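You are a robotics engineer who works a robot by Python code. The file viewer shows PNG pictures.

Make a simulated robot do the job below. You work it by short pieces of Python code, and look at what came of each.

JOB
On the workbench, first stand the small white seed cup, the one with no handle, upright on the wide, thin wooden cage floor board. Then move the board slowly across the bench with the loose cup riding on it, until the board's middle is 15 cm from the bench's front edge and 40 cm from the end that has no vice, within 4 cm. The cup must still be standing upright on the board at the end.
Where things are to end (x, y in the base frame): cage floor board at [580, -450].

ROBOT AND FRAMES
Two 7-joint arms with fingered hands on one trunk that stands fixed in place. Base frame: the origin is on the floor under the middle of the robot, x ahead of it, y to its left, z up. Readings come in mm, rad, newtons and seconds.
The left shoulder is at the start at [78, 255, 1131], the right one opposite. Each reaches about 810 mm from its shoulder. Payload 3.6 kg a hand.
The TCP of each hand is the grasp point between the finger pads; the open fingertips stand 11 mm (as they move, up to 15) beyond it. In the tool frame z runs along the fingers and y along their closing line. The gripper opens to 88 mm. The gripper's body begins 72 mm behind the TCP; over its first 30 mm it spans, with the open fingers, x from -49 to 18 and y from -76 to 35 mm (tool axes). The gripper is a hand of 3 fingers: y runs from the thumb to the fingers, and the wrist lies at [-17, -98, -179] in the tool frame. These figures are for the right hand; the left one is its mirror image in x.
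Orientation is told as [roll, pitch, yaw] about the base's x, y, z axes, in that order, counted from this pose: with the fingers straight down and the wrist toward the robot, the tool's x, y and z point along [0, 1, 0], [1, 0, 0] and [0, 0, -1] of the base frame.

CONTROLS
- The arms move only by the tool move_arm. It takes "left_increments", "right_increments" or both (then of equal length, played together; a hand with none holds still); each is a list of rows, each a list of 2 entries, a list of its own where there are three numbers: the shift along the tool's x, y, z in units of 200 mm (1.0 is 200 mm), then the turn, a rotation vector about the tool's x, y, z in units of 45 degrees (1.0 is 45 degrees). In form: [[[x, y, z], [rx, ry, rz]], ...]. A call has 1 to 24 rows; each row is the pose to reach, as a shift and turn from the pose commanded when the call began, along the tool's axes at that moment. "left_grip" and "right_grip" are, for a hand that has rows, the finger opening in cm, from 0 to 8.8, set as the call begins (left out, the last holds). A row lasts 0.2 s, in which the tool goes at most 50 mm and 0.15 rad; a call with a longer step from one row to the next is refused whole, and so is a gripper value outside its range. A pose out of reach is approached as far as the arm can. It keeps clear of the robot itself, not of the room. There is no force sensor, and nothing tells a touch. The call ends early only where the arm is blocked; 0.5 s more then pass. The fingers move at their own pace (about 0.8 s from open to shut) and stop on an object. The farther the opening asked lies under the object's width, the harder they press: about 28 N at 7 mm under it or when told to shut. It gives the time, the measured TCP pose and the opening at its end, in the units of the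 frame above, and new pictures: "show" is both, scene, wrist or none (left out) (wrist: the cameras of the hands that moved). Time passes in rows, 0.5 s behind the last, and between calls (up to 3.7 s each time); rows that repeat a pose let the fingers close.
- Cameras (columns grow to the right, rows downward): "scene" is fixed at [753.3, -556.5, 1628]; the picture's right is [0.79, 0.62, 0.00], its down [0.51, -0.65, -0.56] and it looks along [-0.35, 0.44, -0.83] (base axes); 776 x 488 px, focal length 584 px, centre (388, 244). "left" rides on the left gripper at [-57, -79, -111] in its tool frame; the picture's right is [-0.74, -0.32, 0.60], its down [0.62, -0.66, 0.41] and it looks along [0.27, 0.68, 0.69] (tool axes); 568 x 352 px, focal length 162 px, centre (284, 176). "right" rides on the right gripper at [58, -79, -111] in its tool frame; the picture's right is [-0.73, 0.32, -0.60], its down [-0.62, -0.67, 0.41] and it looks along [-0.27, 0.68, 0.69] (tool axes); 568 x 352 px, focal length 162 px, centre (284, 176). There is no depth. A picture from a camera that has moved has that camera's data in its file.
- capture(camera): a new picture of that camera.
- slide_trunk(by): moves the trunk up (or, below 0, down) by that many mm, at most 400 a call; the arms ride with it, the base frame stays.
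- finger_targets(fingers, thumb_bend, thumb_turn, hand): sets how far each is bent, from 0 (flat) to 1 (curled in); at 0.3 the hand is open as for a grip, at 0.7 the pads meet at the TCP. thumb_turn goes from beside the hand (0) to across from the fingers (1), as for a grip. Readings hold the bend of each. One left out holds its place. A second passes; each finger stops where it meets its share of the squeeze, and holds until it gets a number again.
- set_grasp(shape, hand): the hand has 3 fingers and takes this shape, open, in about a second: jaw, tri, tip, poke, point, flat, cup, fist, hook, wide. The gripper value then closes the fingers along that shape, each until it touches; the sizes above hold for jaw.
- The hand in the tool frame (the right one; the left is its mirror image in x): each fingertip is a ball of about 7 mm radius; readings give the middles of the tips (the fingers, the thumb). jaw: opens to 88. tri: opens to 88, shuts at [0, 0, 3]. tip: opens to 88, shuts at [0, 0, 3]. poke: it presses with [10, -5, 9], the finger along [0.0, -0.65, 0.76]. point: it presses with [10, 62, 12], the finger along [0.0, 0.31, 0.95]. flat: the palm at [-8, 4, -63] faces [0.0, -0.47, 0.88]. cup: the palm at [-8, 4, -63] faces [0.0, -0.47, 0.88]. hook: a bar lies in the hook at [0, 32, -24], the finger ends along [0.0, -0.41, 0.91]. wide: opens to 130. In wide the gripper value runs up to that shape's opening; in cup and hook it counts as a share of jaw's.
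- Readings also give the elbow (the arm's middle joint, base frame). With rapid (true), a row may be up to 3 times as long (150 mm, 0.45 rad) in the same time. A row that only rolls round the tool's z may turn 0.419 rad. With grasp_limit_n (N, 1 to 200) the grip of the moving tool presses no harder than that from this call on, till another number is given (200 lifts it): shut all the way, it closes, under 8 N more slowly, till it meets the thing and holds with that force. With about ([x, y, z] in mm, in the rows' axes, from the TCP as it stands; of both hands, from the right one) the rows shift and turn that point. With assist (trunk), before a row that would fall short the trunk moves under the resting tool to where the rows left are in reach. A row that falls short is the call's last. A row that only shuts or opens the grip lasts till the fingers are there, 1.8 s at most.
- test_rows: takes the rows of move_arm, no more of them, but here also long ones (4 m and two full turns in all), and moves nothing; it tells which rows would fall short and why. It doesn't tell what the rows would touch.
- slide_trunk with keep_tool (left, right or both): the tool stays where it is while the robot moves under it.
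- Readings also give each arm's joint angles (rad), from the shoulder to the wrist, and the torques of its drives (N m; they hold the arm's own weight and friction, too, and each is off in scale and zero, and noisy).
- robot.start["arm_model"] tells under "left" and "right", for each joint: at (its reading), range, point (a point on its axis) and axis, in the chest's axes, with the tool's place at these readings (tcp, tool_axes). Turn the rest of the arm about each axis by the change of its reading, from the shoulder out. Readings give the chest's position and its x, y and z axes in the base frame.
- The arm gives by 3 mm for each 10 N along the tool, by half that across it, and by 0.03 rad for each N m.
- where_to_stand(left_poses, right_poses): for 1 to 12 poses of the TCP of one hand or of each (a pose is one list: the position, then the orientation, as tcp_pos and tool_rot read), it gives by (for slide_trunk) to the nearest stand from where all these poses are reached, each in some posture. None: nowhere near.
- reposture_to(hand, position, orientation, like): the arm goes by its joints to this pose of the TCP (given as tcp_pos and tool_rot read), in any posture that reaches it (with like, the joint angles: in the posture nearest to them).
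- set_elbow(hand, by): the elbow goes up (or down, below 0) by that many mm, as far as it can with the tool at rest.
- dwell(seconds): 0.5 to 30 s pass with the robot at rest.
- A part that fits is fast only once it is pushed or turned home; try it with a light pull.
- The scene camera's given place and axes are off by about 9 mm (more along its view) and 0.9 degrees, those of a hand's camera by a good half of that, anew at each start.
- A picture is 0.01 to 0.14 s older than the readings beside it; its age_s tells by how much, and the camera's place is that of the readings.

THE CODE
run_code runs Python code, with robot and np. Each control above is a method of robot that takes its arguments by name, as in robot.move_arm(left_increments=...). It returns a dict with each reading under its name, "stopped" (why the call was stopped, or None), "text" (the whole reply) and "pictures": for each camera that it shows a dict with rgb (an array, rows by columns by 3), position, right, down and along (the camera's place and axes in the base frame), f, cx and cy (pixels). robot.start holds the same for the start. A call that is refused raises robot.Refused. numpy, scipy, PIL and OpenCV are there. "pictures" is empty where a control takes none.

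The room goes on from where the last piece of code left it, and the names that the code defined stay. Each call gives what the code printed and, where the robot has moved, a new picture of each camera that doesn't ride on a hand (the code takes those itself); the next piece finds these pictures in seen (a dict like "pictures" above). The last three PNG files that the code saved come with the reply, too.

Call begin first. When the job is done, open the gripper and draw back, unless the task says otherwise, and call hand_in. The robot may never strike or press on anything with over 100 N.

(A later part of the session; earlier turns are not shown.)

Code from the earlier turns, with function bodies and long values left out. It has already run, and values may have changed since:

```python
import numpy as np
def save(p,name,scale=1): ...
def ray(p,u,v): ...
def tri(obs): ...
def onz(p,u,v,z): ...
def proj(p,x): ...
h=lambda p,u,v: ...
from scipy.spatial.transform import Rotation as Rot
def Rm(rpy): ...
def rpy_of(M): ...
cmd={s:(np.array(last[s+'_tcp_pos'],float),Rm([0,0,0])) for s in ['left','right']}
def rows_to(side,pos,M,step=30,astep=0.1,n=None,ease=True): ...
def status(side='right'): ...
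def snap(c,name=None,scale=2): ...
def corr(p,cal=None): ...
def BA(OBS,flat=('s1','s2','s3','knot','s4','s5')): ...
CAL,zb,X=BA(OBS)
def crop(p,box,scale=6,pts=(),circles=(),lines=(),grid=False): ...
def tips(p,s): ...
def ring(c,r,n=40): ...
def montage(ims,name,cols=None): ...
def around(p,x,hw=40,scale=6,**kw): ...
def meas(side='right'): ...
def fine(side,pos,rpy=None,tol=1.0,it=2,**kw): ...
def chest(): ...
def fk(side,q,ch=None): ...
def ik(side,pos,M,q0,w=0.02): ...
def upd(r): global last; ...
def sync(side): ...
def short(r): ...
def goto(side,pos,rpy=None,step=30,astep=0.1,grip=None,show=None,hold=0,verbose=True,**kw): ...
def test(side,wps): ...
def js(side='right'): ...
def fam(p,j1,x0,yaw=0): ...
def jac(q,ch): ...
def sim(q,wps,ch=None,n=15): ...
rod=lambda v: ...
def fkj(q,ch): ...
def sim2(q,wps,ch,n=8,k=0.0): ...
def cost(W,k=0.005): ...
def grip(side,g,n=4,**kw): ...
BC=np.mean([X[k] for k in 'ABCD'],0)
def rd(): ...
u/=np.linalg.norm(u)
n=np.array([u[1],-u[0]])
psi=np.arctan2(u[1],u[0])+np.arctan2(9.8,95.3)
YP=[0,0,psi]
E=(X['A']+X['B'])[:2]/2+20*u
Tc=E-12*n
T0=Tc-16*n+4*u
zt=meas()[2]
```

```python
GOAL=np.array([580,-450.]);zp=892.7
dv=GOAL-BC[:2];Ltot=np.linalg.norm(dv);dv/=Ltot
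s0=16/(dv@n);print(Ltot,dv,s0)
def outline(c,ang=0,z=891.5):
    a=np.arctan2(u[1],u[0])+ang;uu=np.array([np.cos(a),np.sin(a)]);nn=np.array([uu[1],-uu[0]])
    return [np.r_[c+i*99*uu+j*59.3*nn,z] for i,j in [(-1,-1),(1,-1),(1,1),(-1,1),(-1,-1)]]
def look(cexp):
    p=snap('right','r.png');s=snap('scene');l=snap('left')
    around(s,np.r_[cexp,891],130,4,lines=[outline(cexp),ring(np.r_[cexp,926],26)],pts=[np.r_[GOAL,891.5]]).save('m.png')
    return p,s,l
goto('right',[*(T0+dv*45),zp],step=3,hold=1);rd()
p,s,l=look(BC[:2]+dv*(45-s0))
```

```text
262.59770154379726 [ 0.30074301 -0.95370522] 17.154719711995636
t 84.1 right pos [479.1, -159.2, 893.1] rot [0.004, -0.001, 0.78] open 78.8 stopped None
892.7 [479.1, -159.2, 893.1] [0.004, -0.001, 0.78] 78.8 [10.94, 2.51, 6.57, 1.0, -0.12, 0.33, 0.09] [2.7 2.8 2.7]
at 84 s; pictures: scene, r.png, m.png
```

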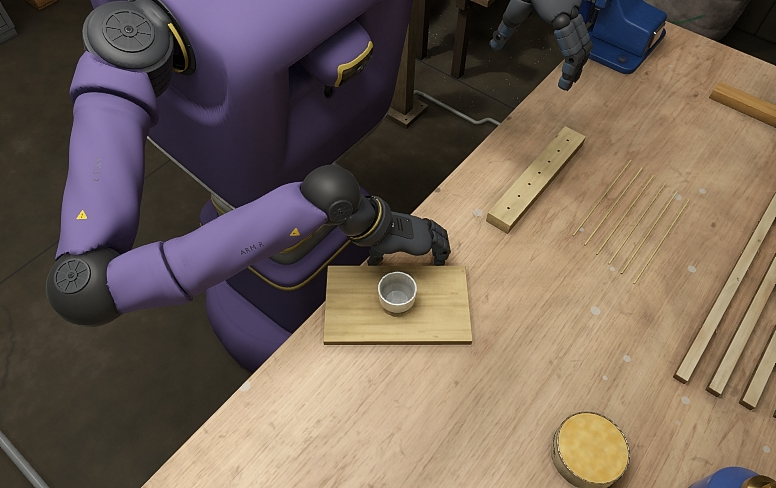

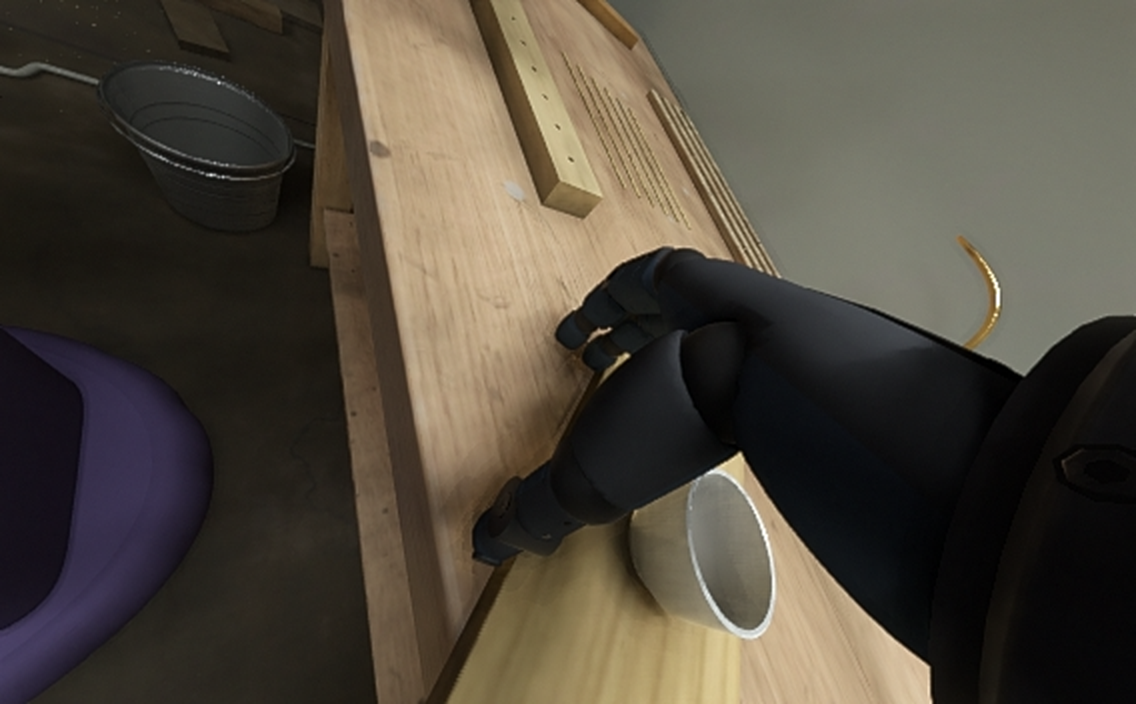

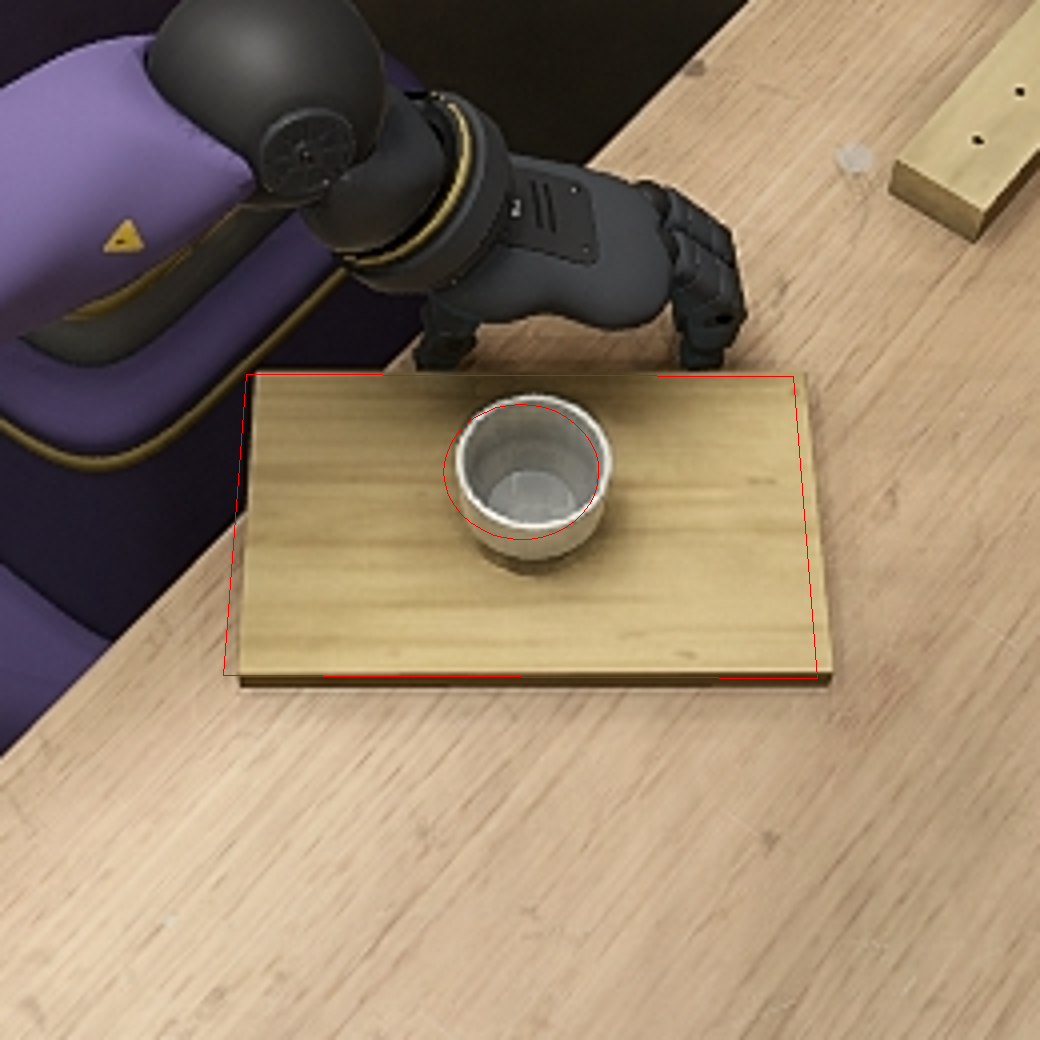

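```python
goto('right',[*(T0+dv*115),zp],step=4,hold=1);rd();js()
p,s,l=look(BC[:2]+dv*(115-s0))
```

```text
t 88.0 right pos [499.4, -226.5, 891.6] rot [0.004, -0.001, 0.78] open 80.1 stopped None
892.7 [499.4, -226.5, 891.6] [0.004, -0.001, 0.78] 80.1 [10.13, 3.8, 6.79, 0.57, -0.05, 0.37, 0.12] [2.7 2.8 2.4]
  q [1.244, 1.073, -1.138, 2.042, 1.279, -1.026, 0.15] elbow [239.5, -514.7, 1051.0] chest [64.7, -0.6, 1122.2]
at 88 s; pictures: scene, r.png, m.png
```

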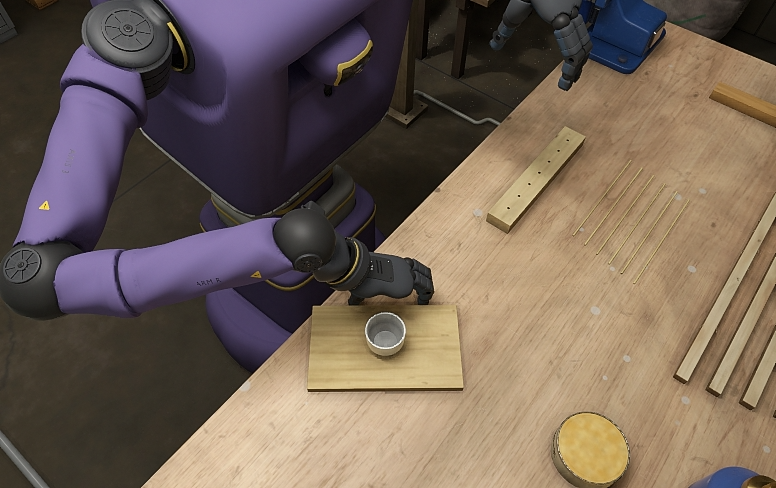

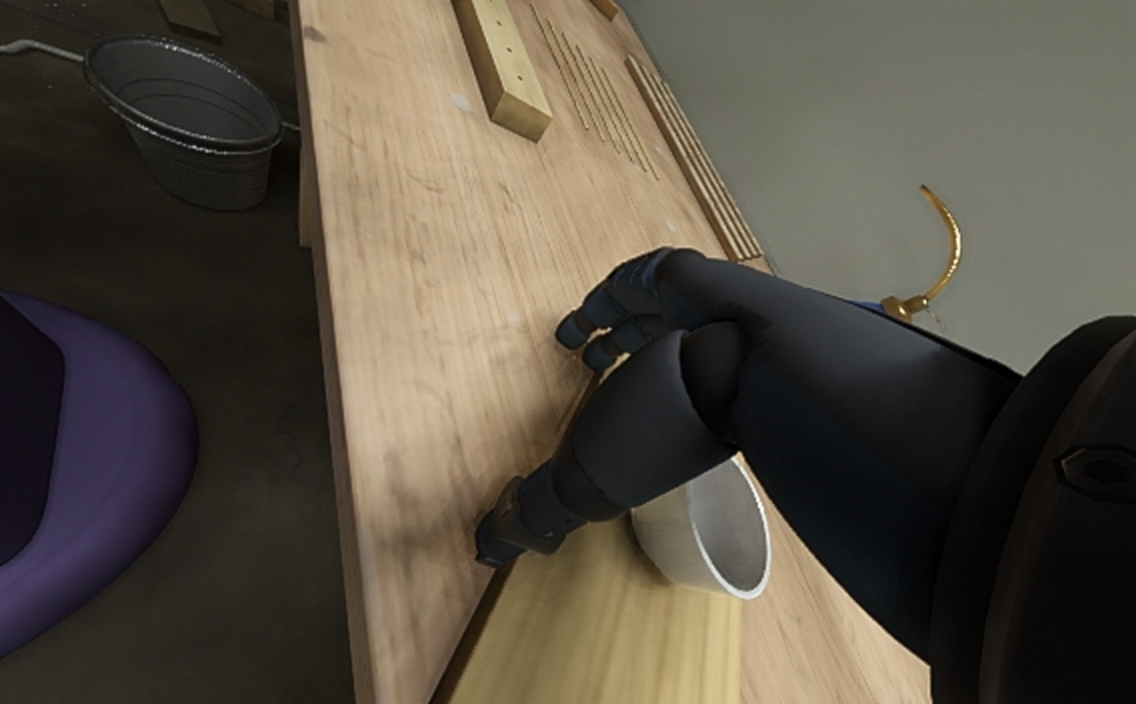

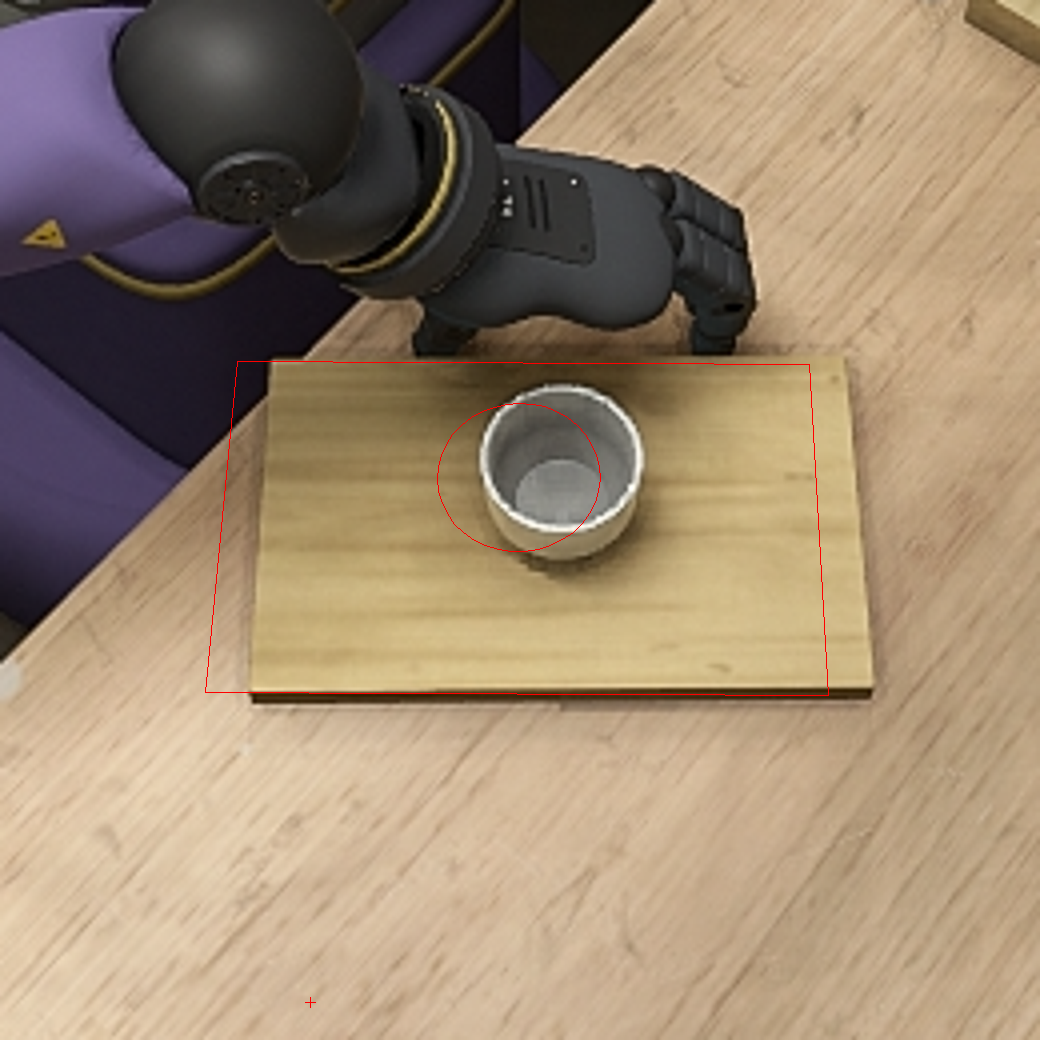

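```python
def board_from(s,cexp,cs,hw=130,sc=4,z=891.5):
    q=corr(s);o=proj(q,np.r_[cexp,891]).round()-hw
    P4=np.array([onz(q,o[0]+a/sc,o[1]+b/sc,z)[:2] for a,b in cs])
    e=P4[1]-P4[0]+P4[2]-P4[3];ang=np.arctan2(e[1],e[0])
    print('corners',P4.round(1).tolist(),'centre',P4.mean(0).round(1),'angle',np.degrees(ang).round(1),'len',np.linalg.norm(e)/2)
    return P4.mean(0),ang
c1,a1=board_from(s,BC[:2]+dv*(115-s0),[(272,359),(845,356),(873,688),(250,692)])
def R2(a): return np.array([[np.cos(a),-np.sin(a)],[np.sin(a),np.cos(a)]])
def push(c0,c1_,dang,step=4):
    p0,M0=cmd['right'];y0=rpy_of(M0)[2];rel=p0[:2]-c0
    nrow=int(np.ceil(np.linalg.norm(c1_-c0)/step));assert nrow<=23
    rows=[]
    for i in range(1,nrow+1):
        t=i/nrow;pi=np.r_[c0+(c1_-c0)*t+R2(dang*t)@rel,zp];Mi=Rm([0,0,y0+dang*t])
        rows.append([(M0.T@(pi-p0)/200).tolist(),(Rot.from_matrix(M0.T@Mi).as_rotvec()/(np.pi/4)).tolist()])
    r=upd(robot.move_arm(right_increments=rows+[rows[-1]]));cmd['right']=(pi,Mi)
    if r['stopped'] or short(r): print(r['text']);sync('right')
    rd();js()
d=(GOAL-c1)/np.linalg.norm(GOAL-c1)
c2=c1+d*65;da=np.radians(-14)
push(c1,c2,da)
def look(cexp,ang=0):
    p=snap('right','r.png');s=snap('scene');l=snap('left')
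    around(s,np.r_[cexp,891],130,4,lines=[outline(cexp,ang),ring(np.r_[cexp,926],26)],pts=[np.r_[GOAL,891.5]]).save('m.png')
    return p,s,l
p,s,l=look(c2,da)
```

```text
corners [[424.7, -300.1], [578.4, -174.2], [654.2, -266.5], [501.0, -392.1]] centre [ 539.6 -283.2] angle 39.3 len 198.41654074192894
892.7 [530.2, -282.9, 891.4] [-0.001, 0.002, 0.533] 80.0 [9.99, 3.49, 6.93, 1.01, -0.13, 0.43, 0.15] [3.6 4.5 2.4]
  q [1.229, 1.131, -1.108, 1.962, 1.206, -1.025, 0.283] elbow [224.3, -529.1, 1058.6] chest [64.8, -0.8, 1122.2]
at 92 s; pictures: scene, r.png, m.png
```

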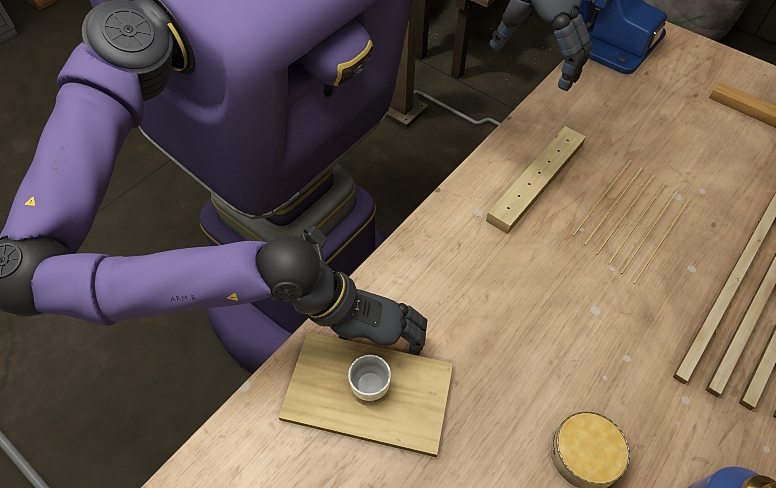

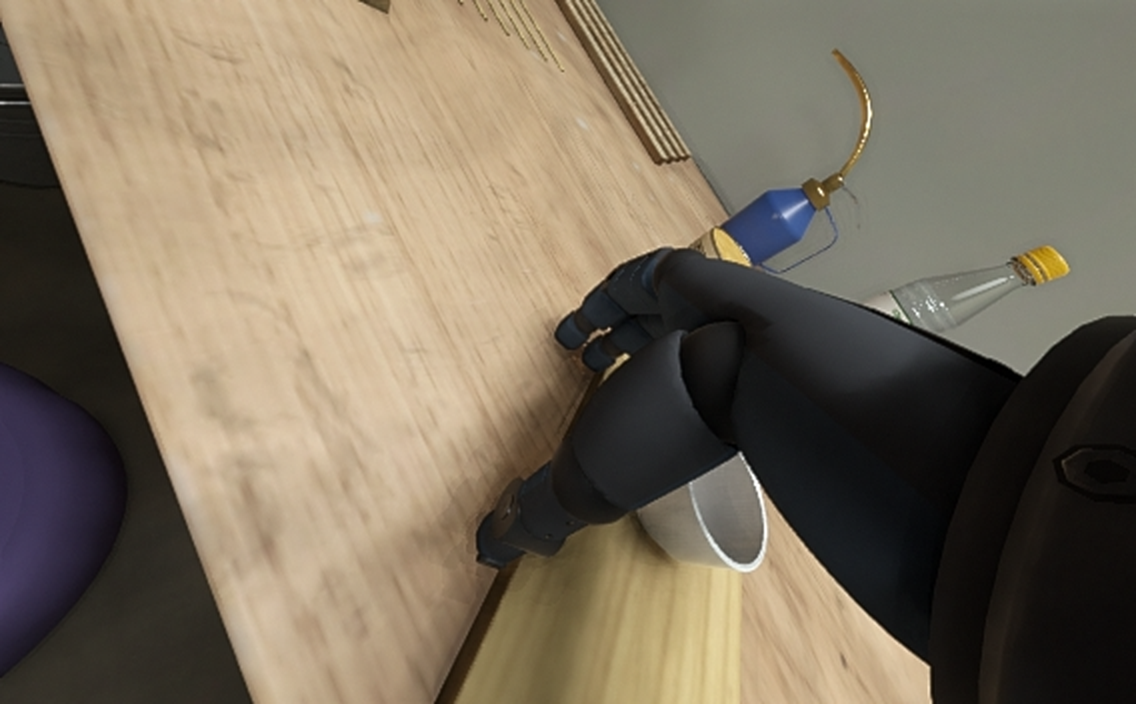

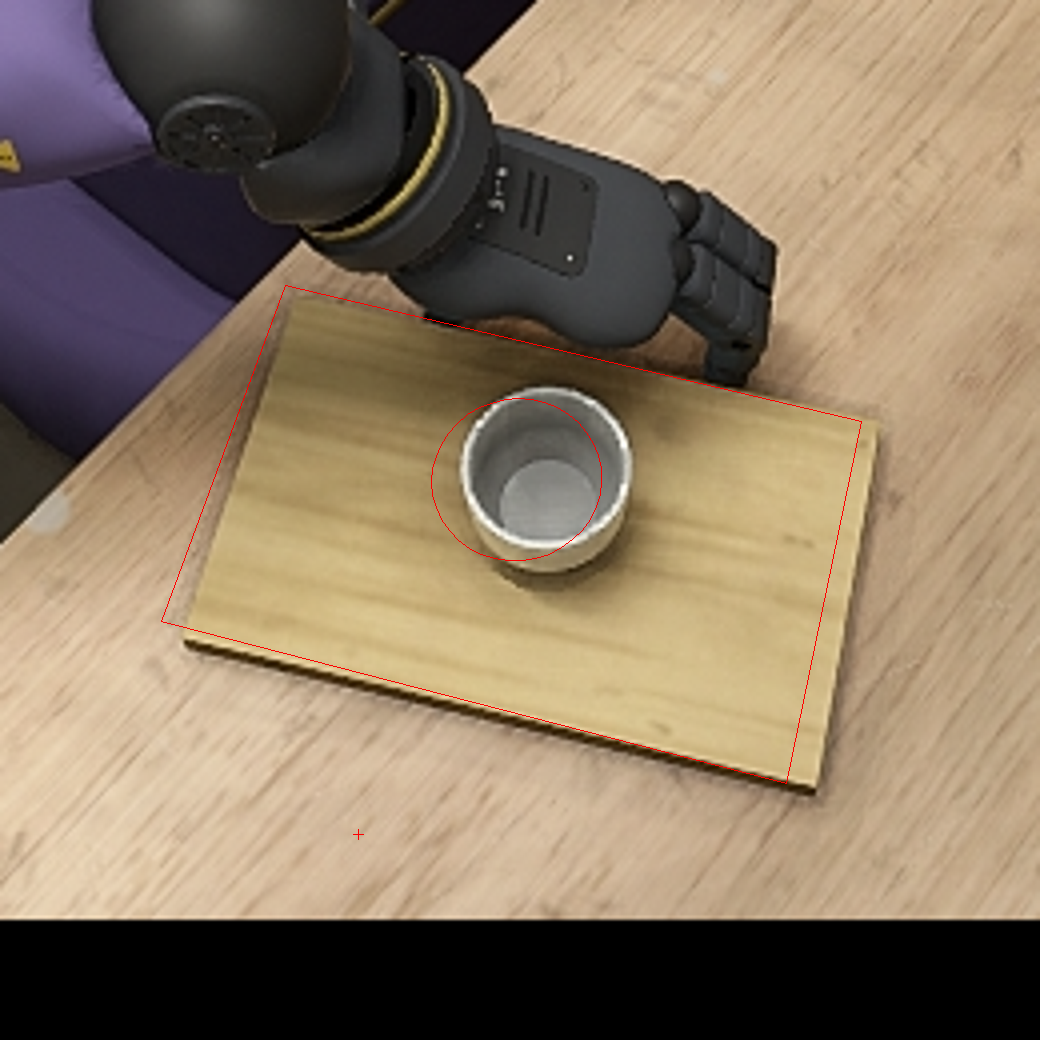

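```python
c2m,a2=board_from(s,c2,[(297,300),(880,421),(816,789),(184,638)])
rem=GOAL-c2m;print(rem,np.degrees(np.arctan2(rem[1],rem[0])))
aim=GOAL+[-7,-2]
d=(aim-c2m)/np.linalg.norm(aim-c2m);c3=c2m+d*60;db=np.radians(-6)
push(c2m,c3,db)
p,s,l=look(c3,a2+db-np.arctan2(u[1],u[0]))
```

```text
corners [[447.1, -335.4], [624.7, -247.3], [677.4, -354.7], [498.8, -440.8]] centre [ 562.  -344.5] angle 26.1 len 198.2860407319364
[  18.02467636 -105.45508134] -80.30057583073477
892.7 [542.6, -339.2, 891.9] [0.002, -0.001, 0.433] 79.1 [10.18, 4.84, 6.95, 0.32, -0.26, 0.36, 0.17] [2.9 2.7 2.4]
  q [1.206, 1.206, -1.077, 1.871, 1.267, -0.983, 0.218] elbow [206.3, -536.9, 1064.9] chest [64.7, -0.8, 1122.2]
at 95 s; pictures: scene, r.png, m.png
```

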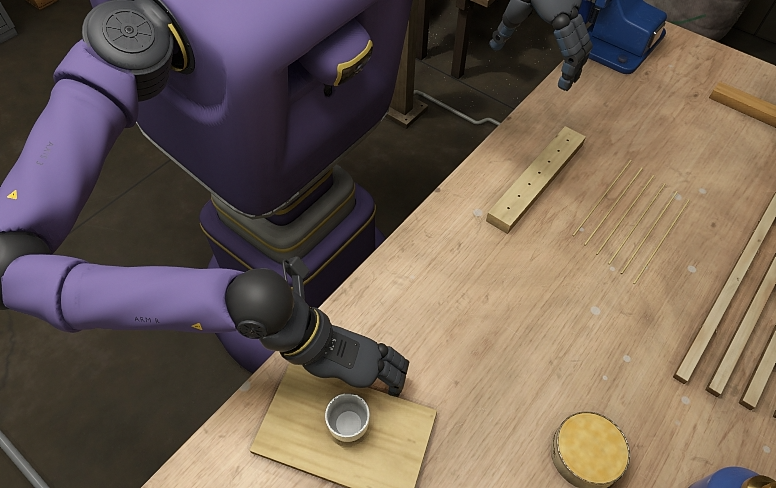

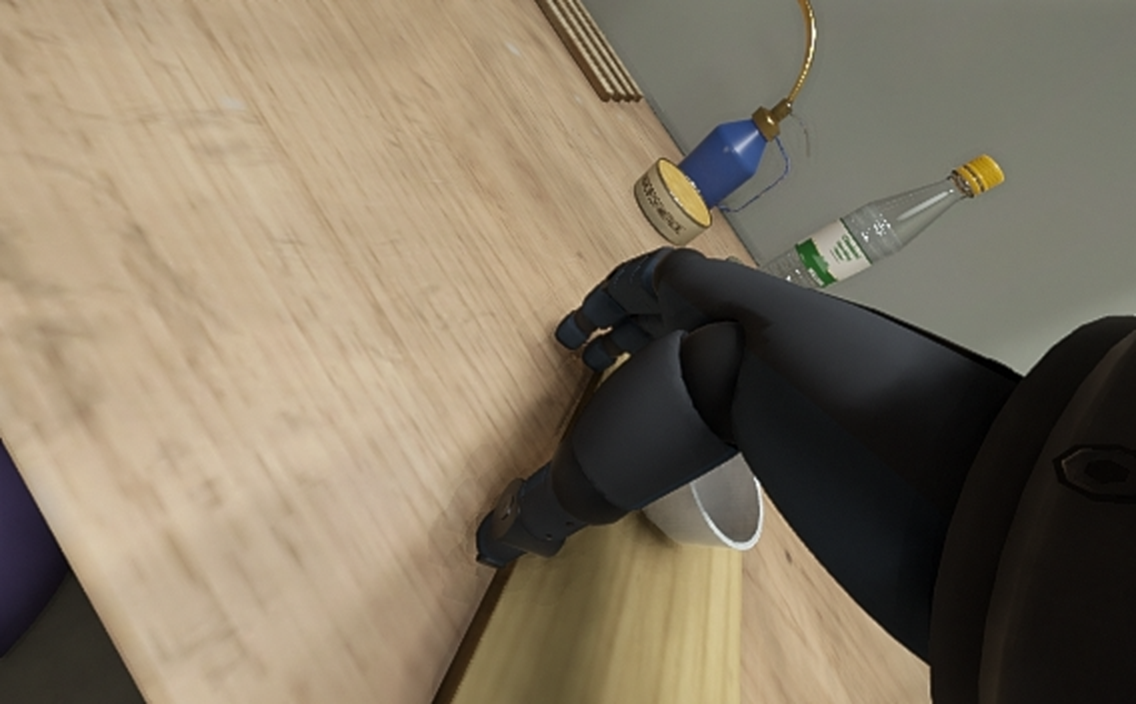

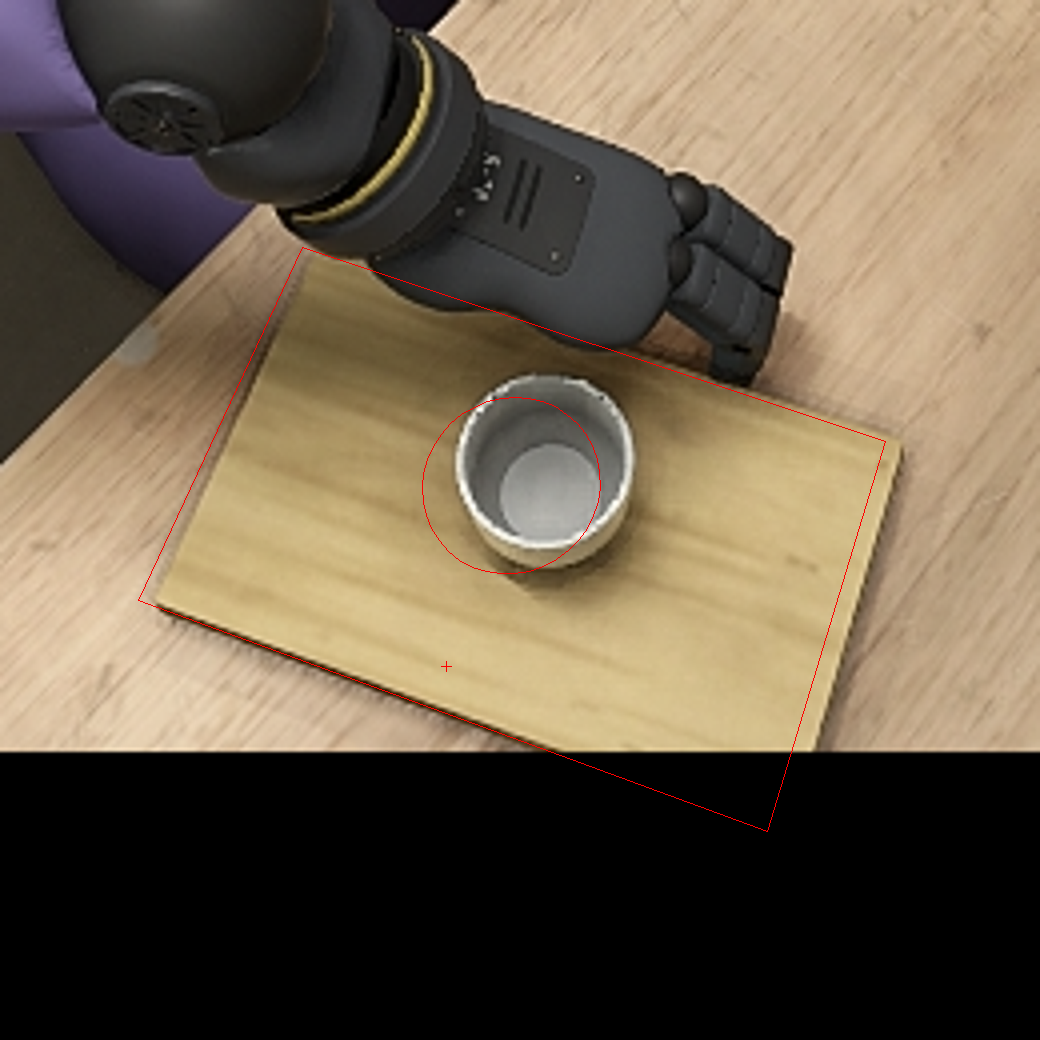

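```python
def from_crop(s,cexp,a,b,z=891.5,hw=130,sc=4):
    q=corr(s);o=proj(q,np.r_[cexp,891]).round()-hw
    return onz(q,o[0]+a/sc,o[1]+b/sc,z)[:2]
Bp,Dp=from_crop(s,c3,902,442),from_crop(s,c3,155,604);c3m=(Bp+Dp)/2
print(Bp,Dp,c3m,np.linalg.norm(Bp-Dp),'cup',from_crop(s,c3,545,461,z=927))
c4=GOAL+[-3,-1]
push(c3m,c4,0,step=3)
p,s,l=look(GOAL,a2+db-np.arctan2(u[1],u[0]))
```

```text
[ 644.9261038  -311.36468088] [ 500.18418207 -491.5237288 ] [ 572.55514294 -401.44420484] 231.1006413922734 cup [ 571.55043092 -393.16161553]
892.7 [547.6, -388.3, 892.6] [0.002, -0.001, 0.433] 80.0 [9.5, 5.74, 7.21, 0.47, 0.02, 0.43, 0.09] [4.3 3.7 2.4]
  q [1.185, 1.264, -1.051, 1.763, 1.398, -0.946, 0.028] elbow [188.8, -543.8, 1073.4] chest [64.7, -0.9, 1122.2]
at 99 s; pictures: scene, r.png, m.png
```

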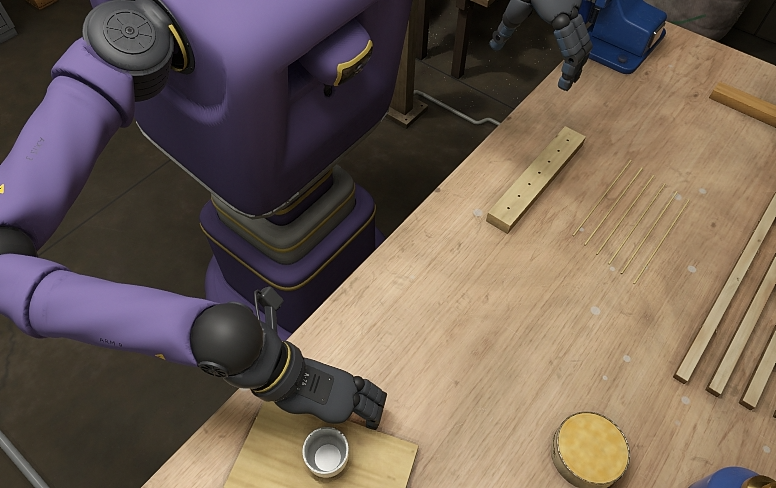

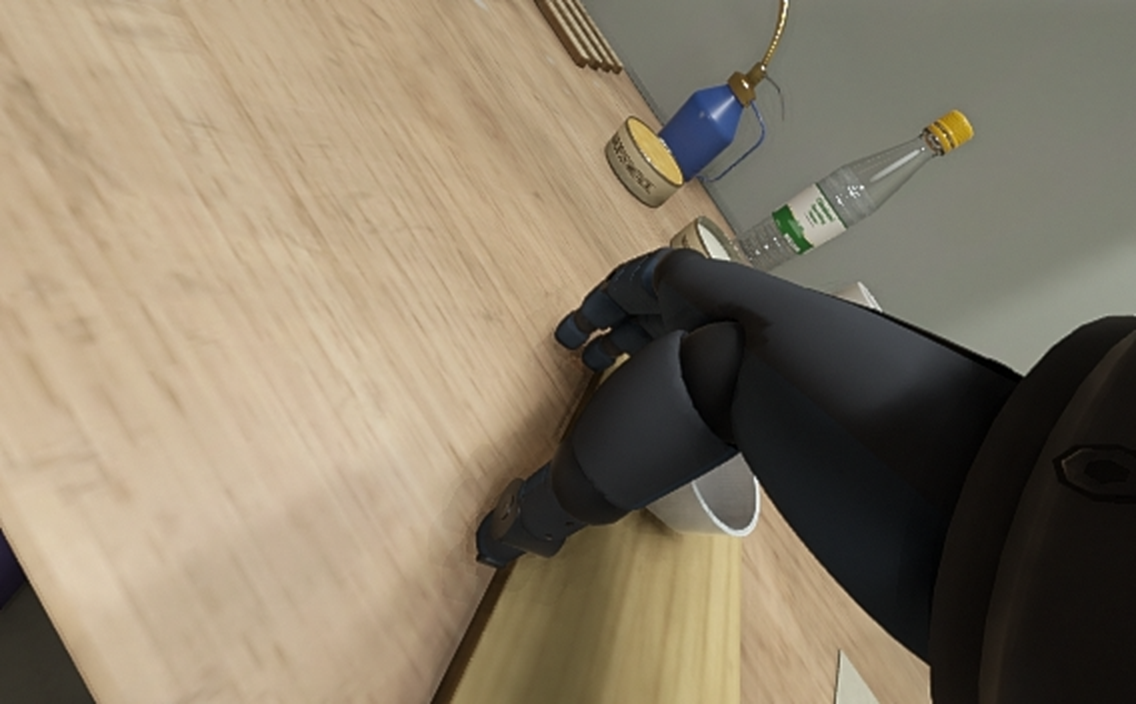

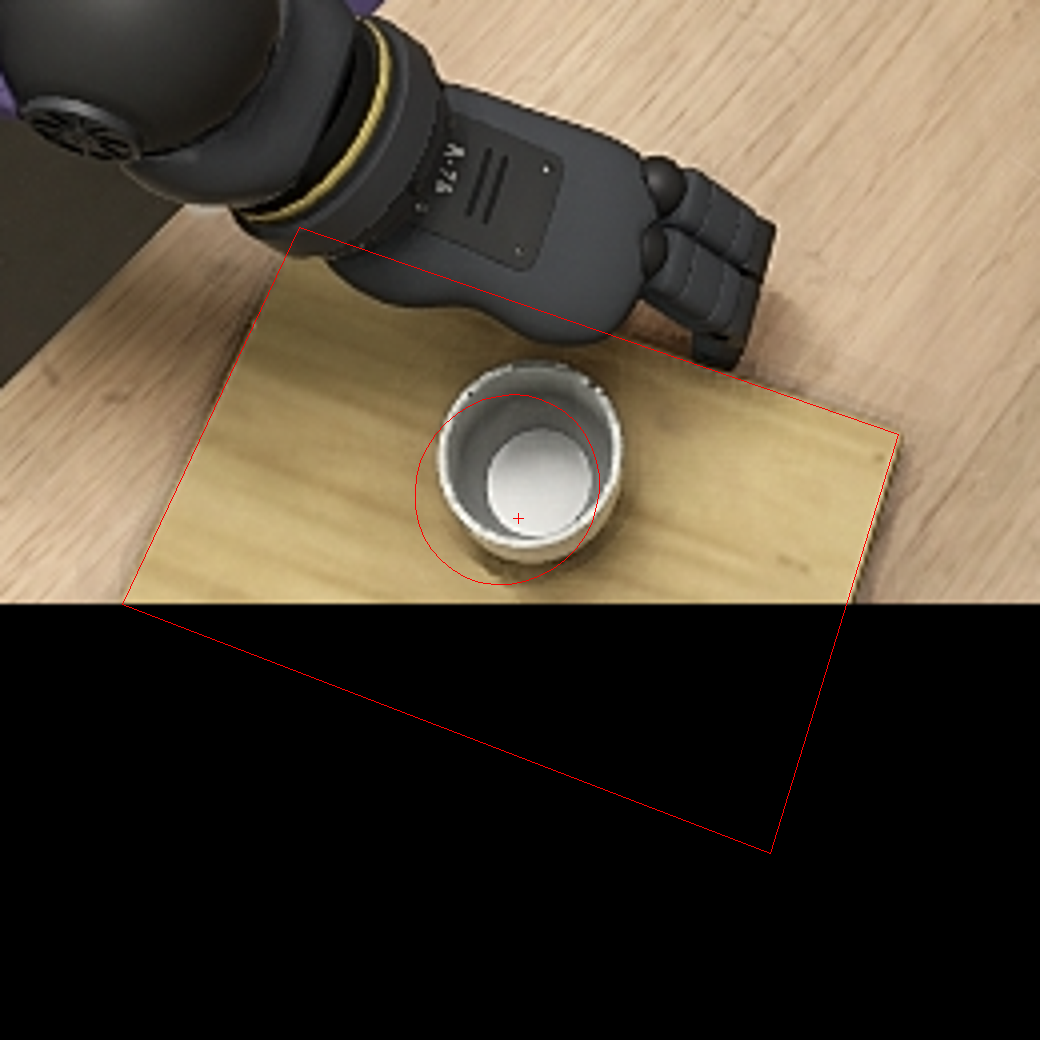

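```python
ab=a2+db;nb=np.array([np.sin(ab),-np.cos(ab)])
p0=cmd['right'][0]
goto('right',[*(p0[:2]-nb*40),zp+4],step=5)
goto('right',[*(p0[:2]-nb*60),1000],step=15)
goto('right',[470,-400,1090],[0,0,-0.1],step=20,astep=0.08,grip=8.8,hold=2);js()
upd(robot.dwell(seconds=2))
p=snap('right','r.png');s=snap('scene');l=snap('left','l.png')
around(p,np.r_[GOAL,891],90,5,lines=[outline(GOAL,ab-np.arctan2(u[1],u[0]))],pts=[np.r_[GOAL,891.5]]).save('m.png')
```

```text
t 101.2 right pos [534.2, -351.3, 895.9] rot [0.001, -0.001, 0.433] open 79.1 stopped None
t 103.2 right pos [527.2, -332.4, 999.0] rot [0.001, -0.001, 0.433] open 79.1 stopped None
t 105.8 right pos [469.8, -400.2, 1089.4] rot [0.002, 0.001, -0.101] open 85.7 stopped None
  q [1.583, 1.377, -0.876, 2.073, 1.361, -1.597, 0.728] elbow [165.2, -557.6, 1128.3] chest [65.0, -0.5, 1123.9]
at 108 s; pictures: scene, r.png, l.png, m.png
```

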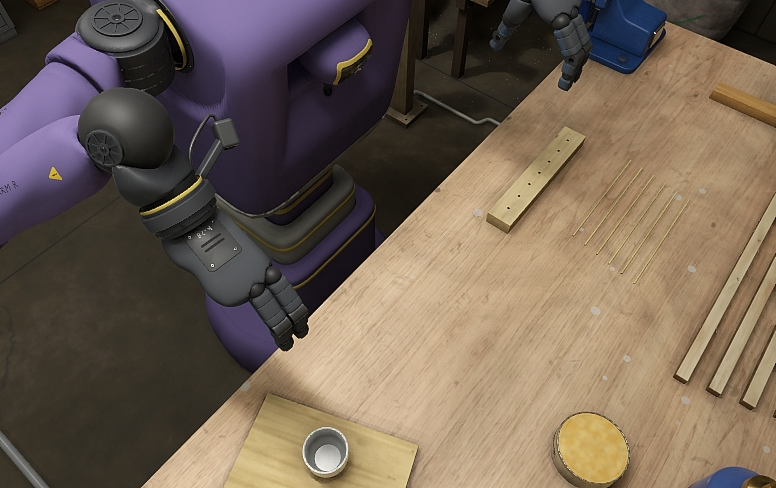

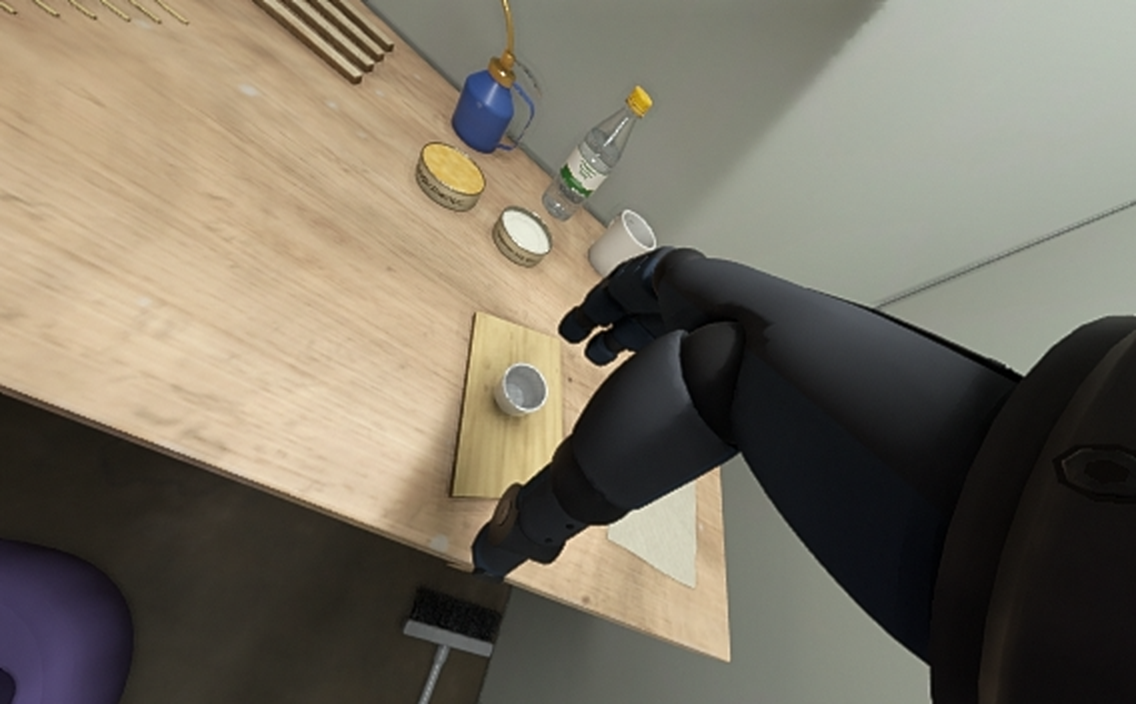

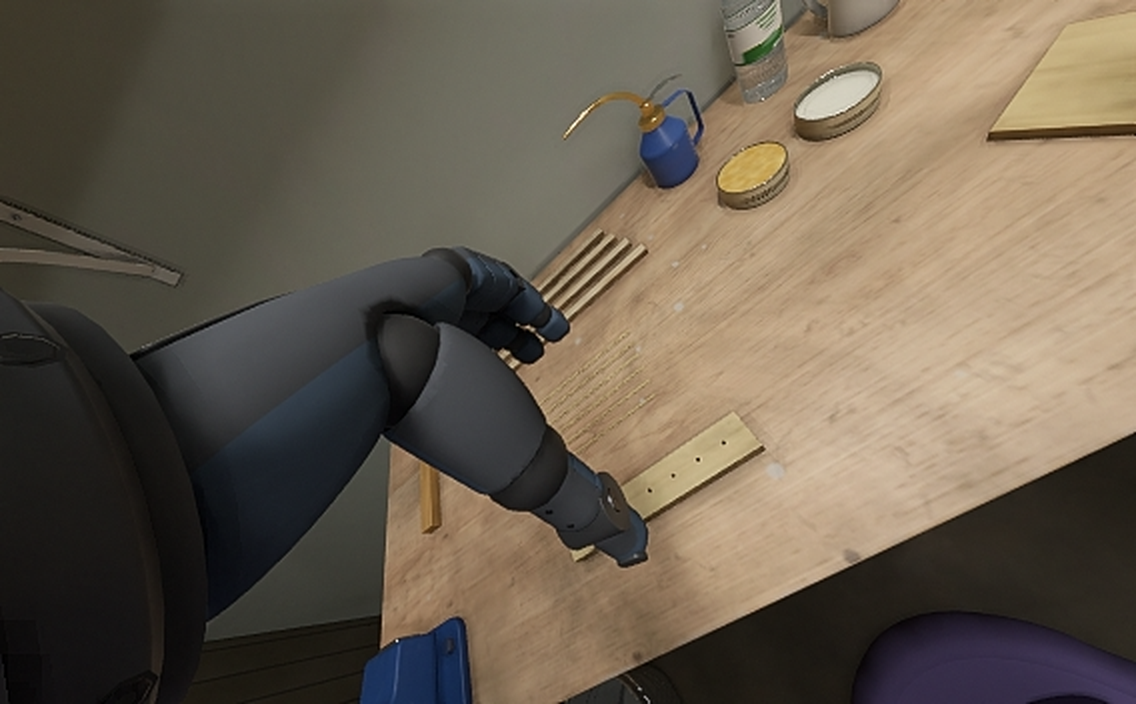

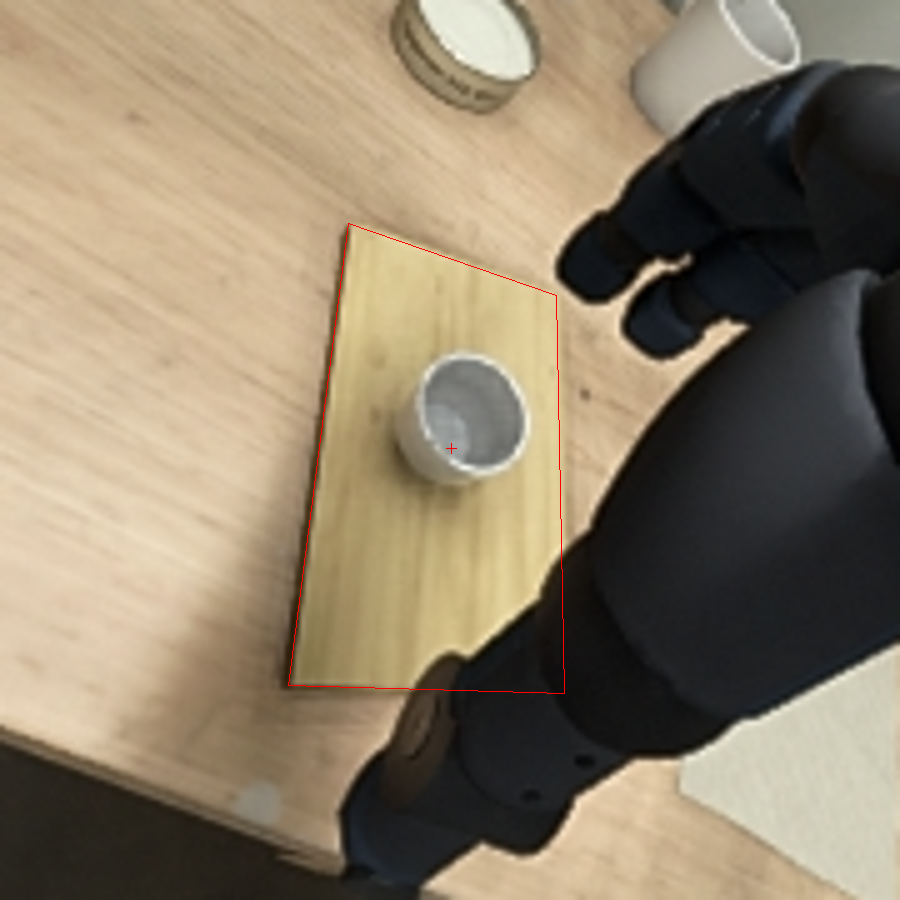

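```python
q=corr(p)
A_=onz(q,452/2,495/2,891.5);B_=onz(q,477/2,312/2,891.5);C_=onz(q,560/2,339/2,891.5)
ctr=(A_+C_)[:2]/2
corner=onz(q,730/2,660/2,zb);endp=onz(q,720/2,475/2,zb);fr=onz(q,200/2,452/2,zb)
print('A',A_.round(),'B',B_.round(),'C',C_.round(),'centre',ctr.round(1))
print('bench corner',corner.round(),'end',endp.round(),'front',fr.round())
print('from front',ctr[0]-(corner[0]+fr[0])/2,'from end',ctr[1]-(corner[1]+endp[1])/2)
print('cup',tri([(corr(s),325,451),(q,525/2,387/2)]))
```

```text
A [ 468. -428.  892.] B [ 653. -362.  892.] C [ 697. -473.  892.] centre [ 582.4 -450.7]
bench corner [ 429. -849.  881.] end [ 669. -849.  881.] front [ 432. -264.  881.]
from front 151.74245075035537 from end 398.15741140396045
cup (array([ 578.9, -439.9,  927. ]), [0.1, 0.1])
at 108 s; pictures: none, as the robot has not moved
```

Request:
hand_in()

```text
Handed in.
```

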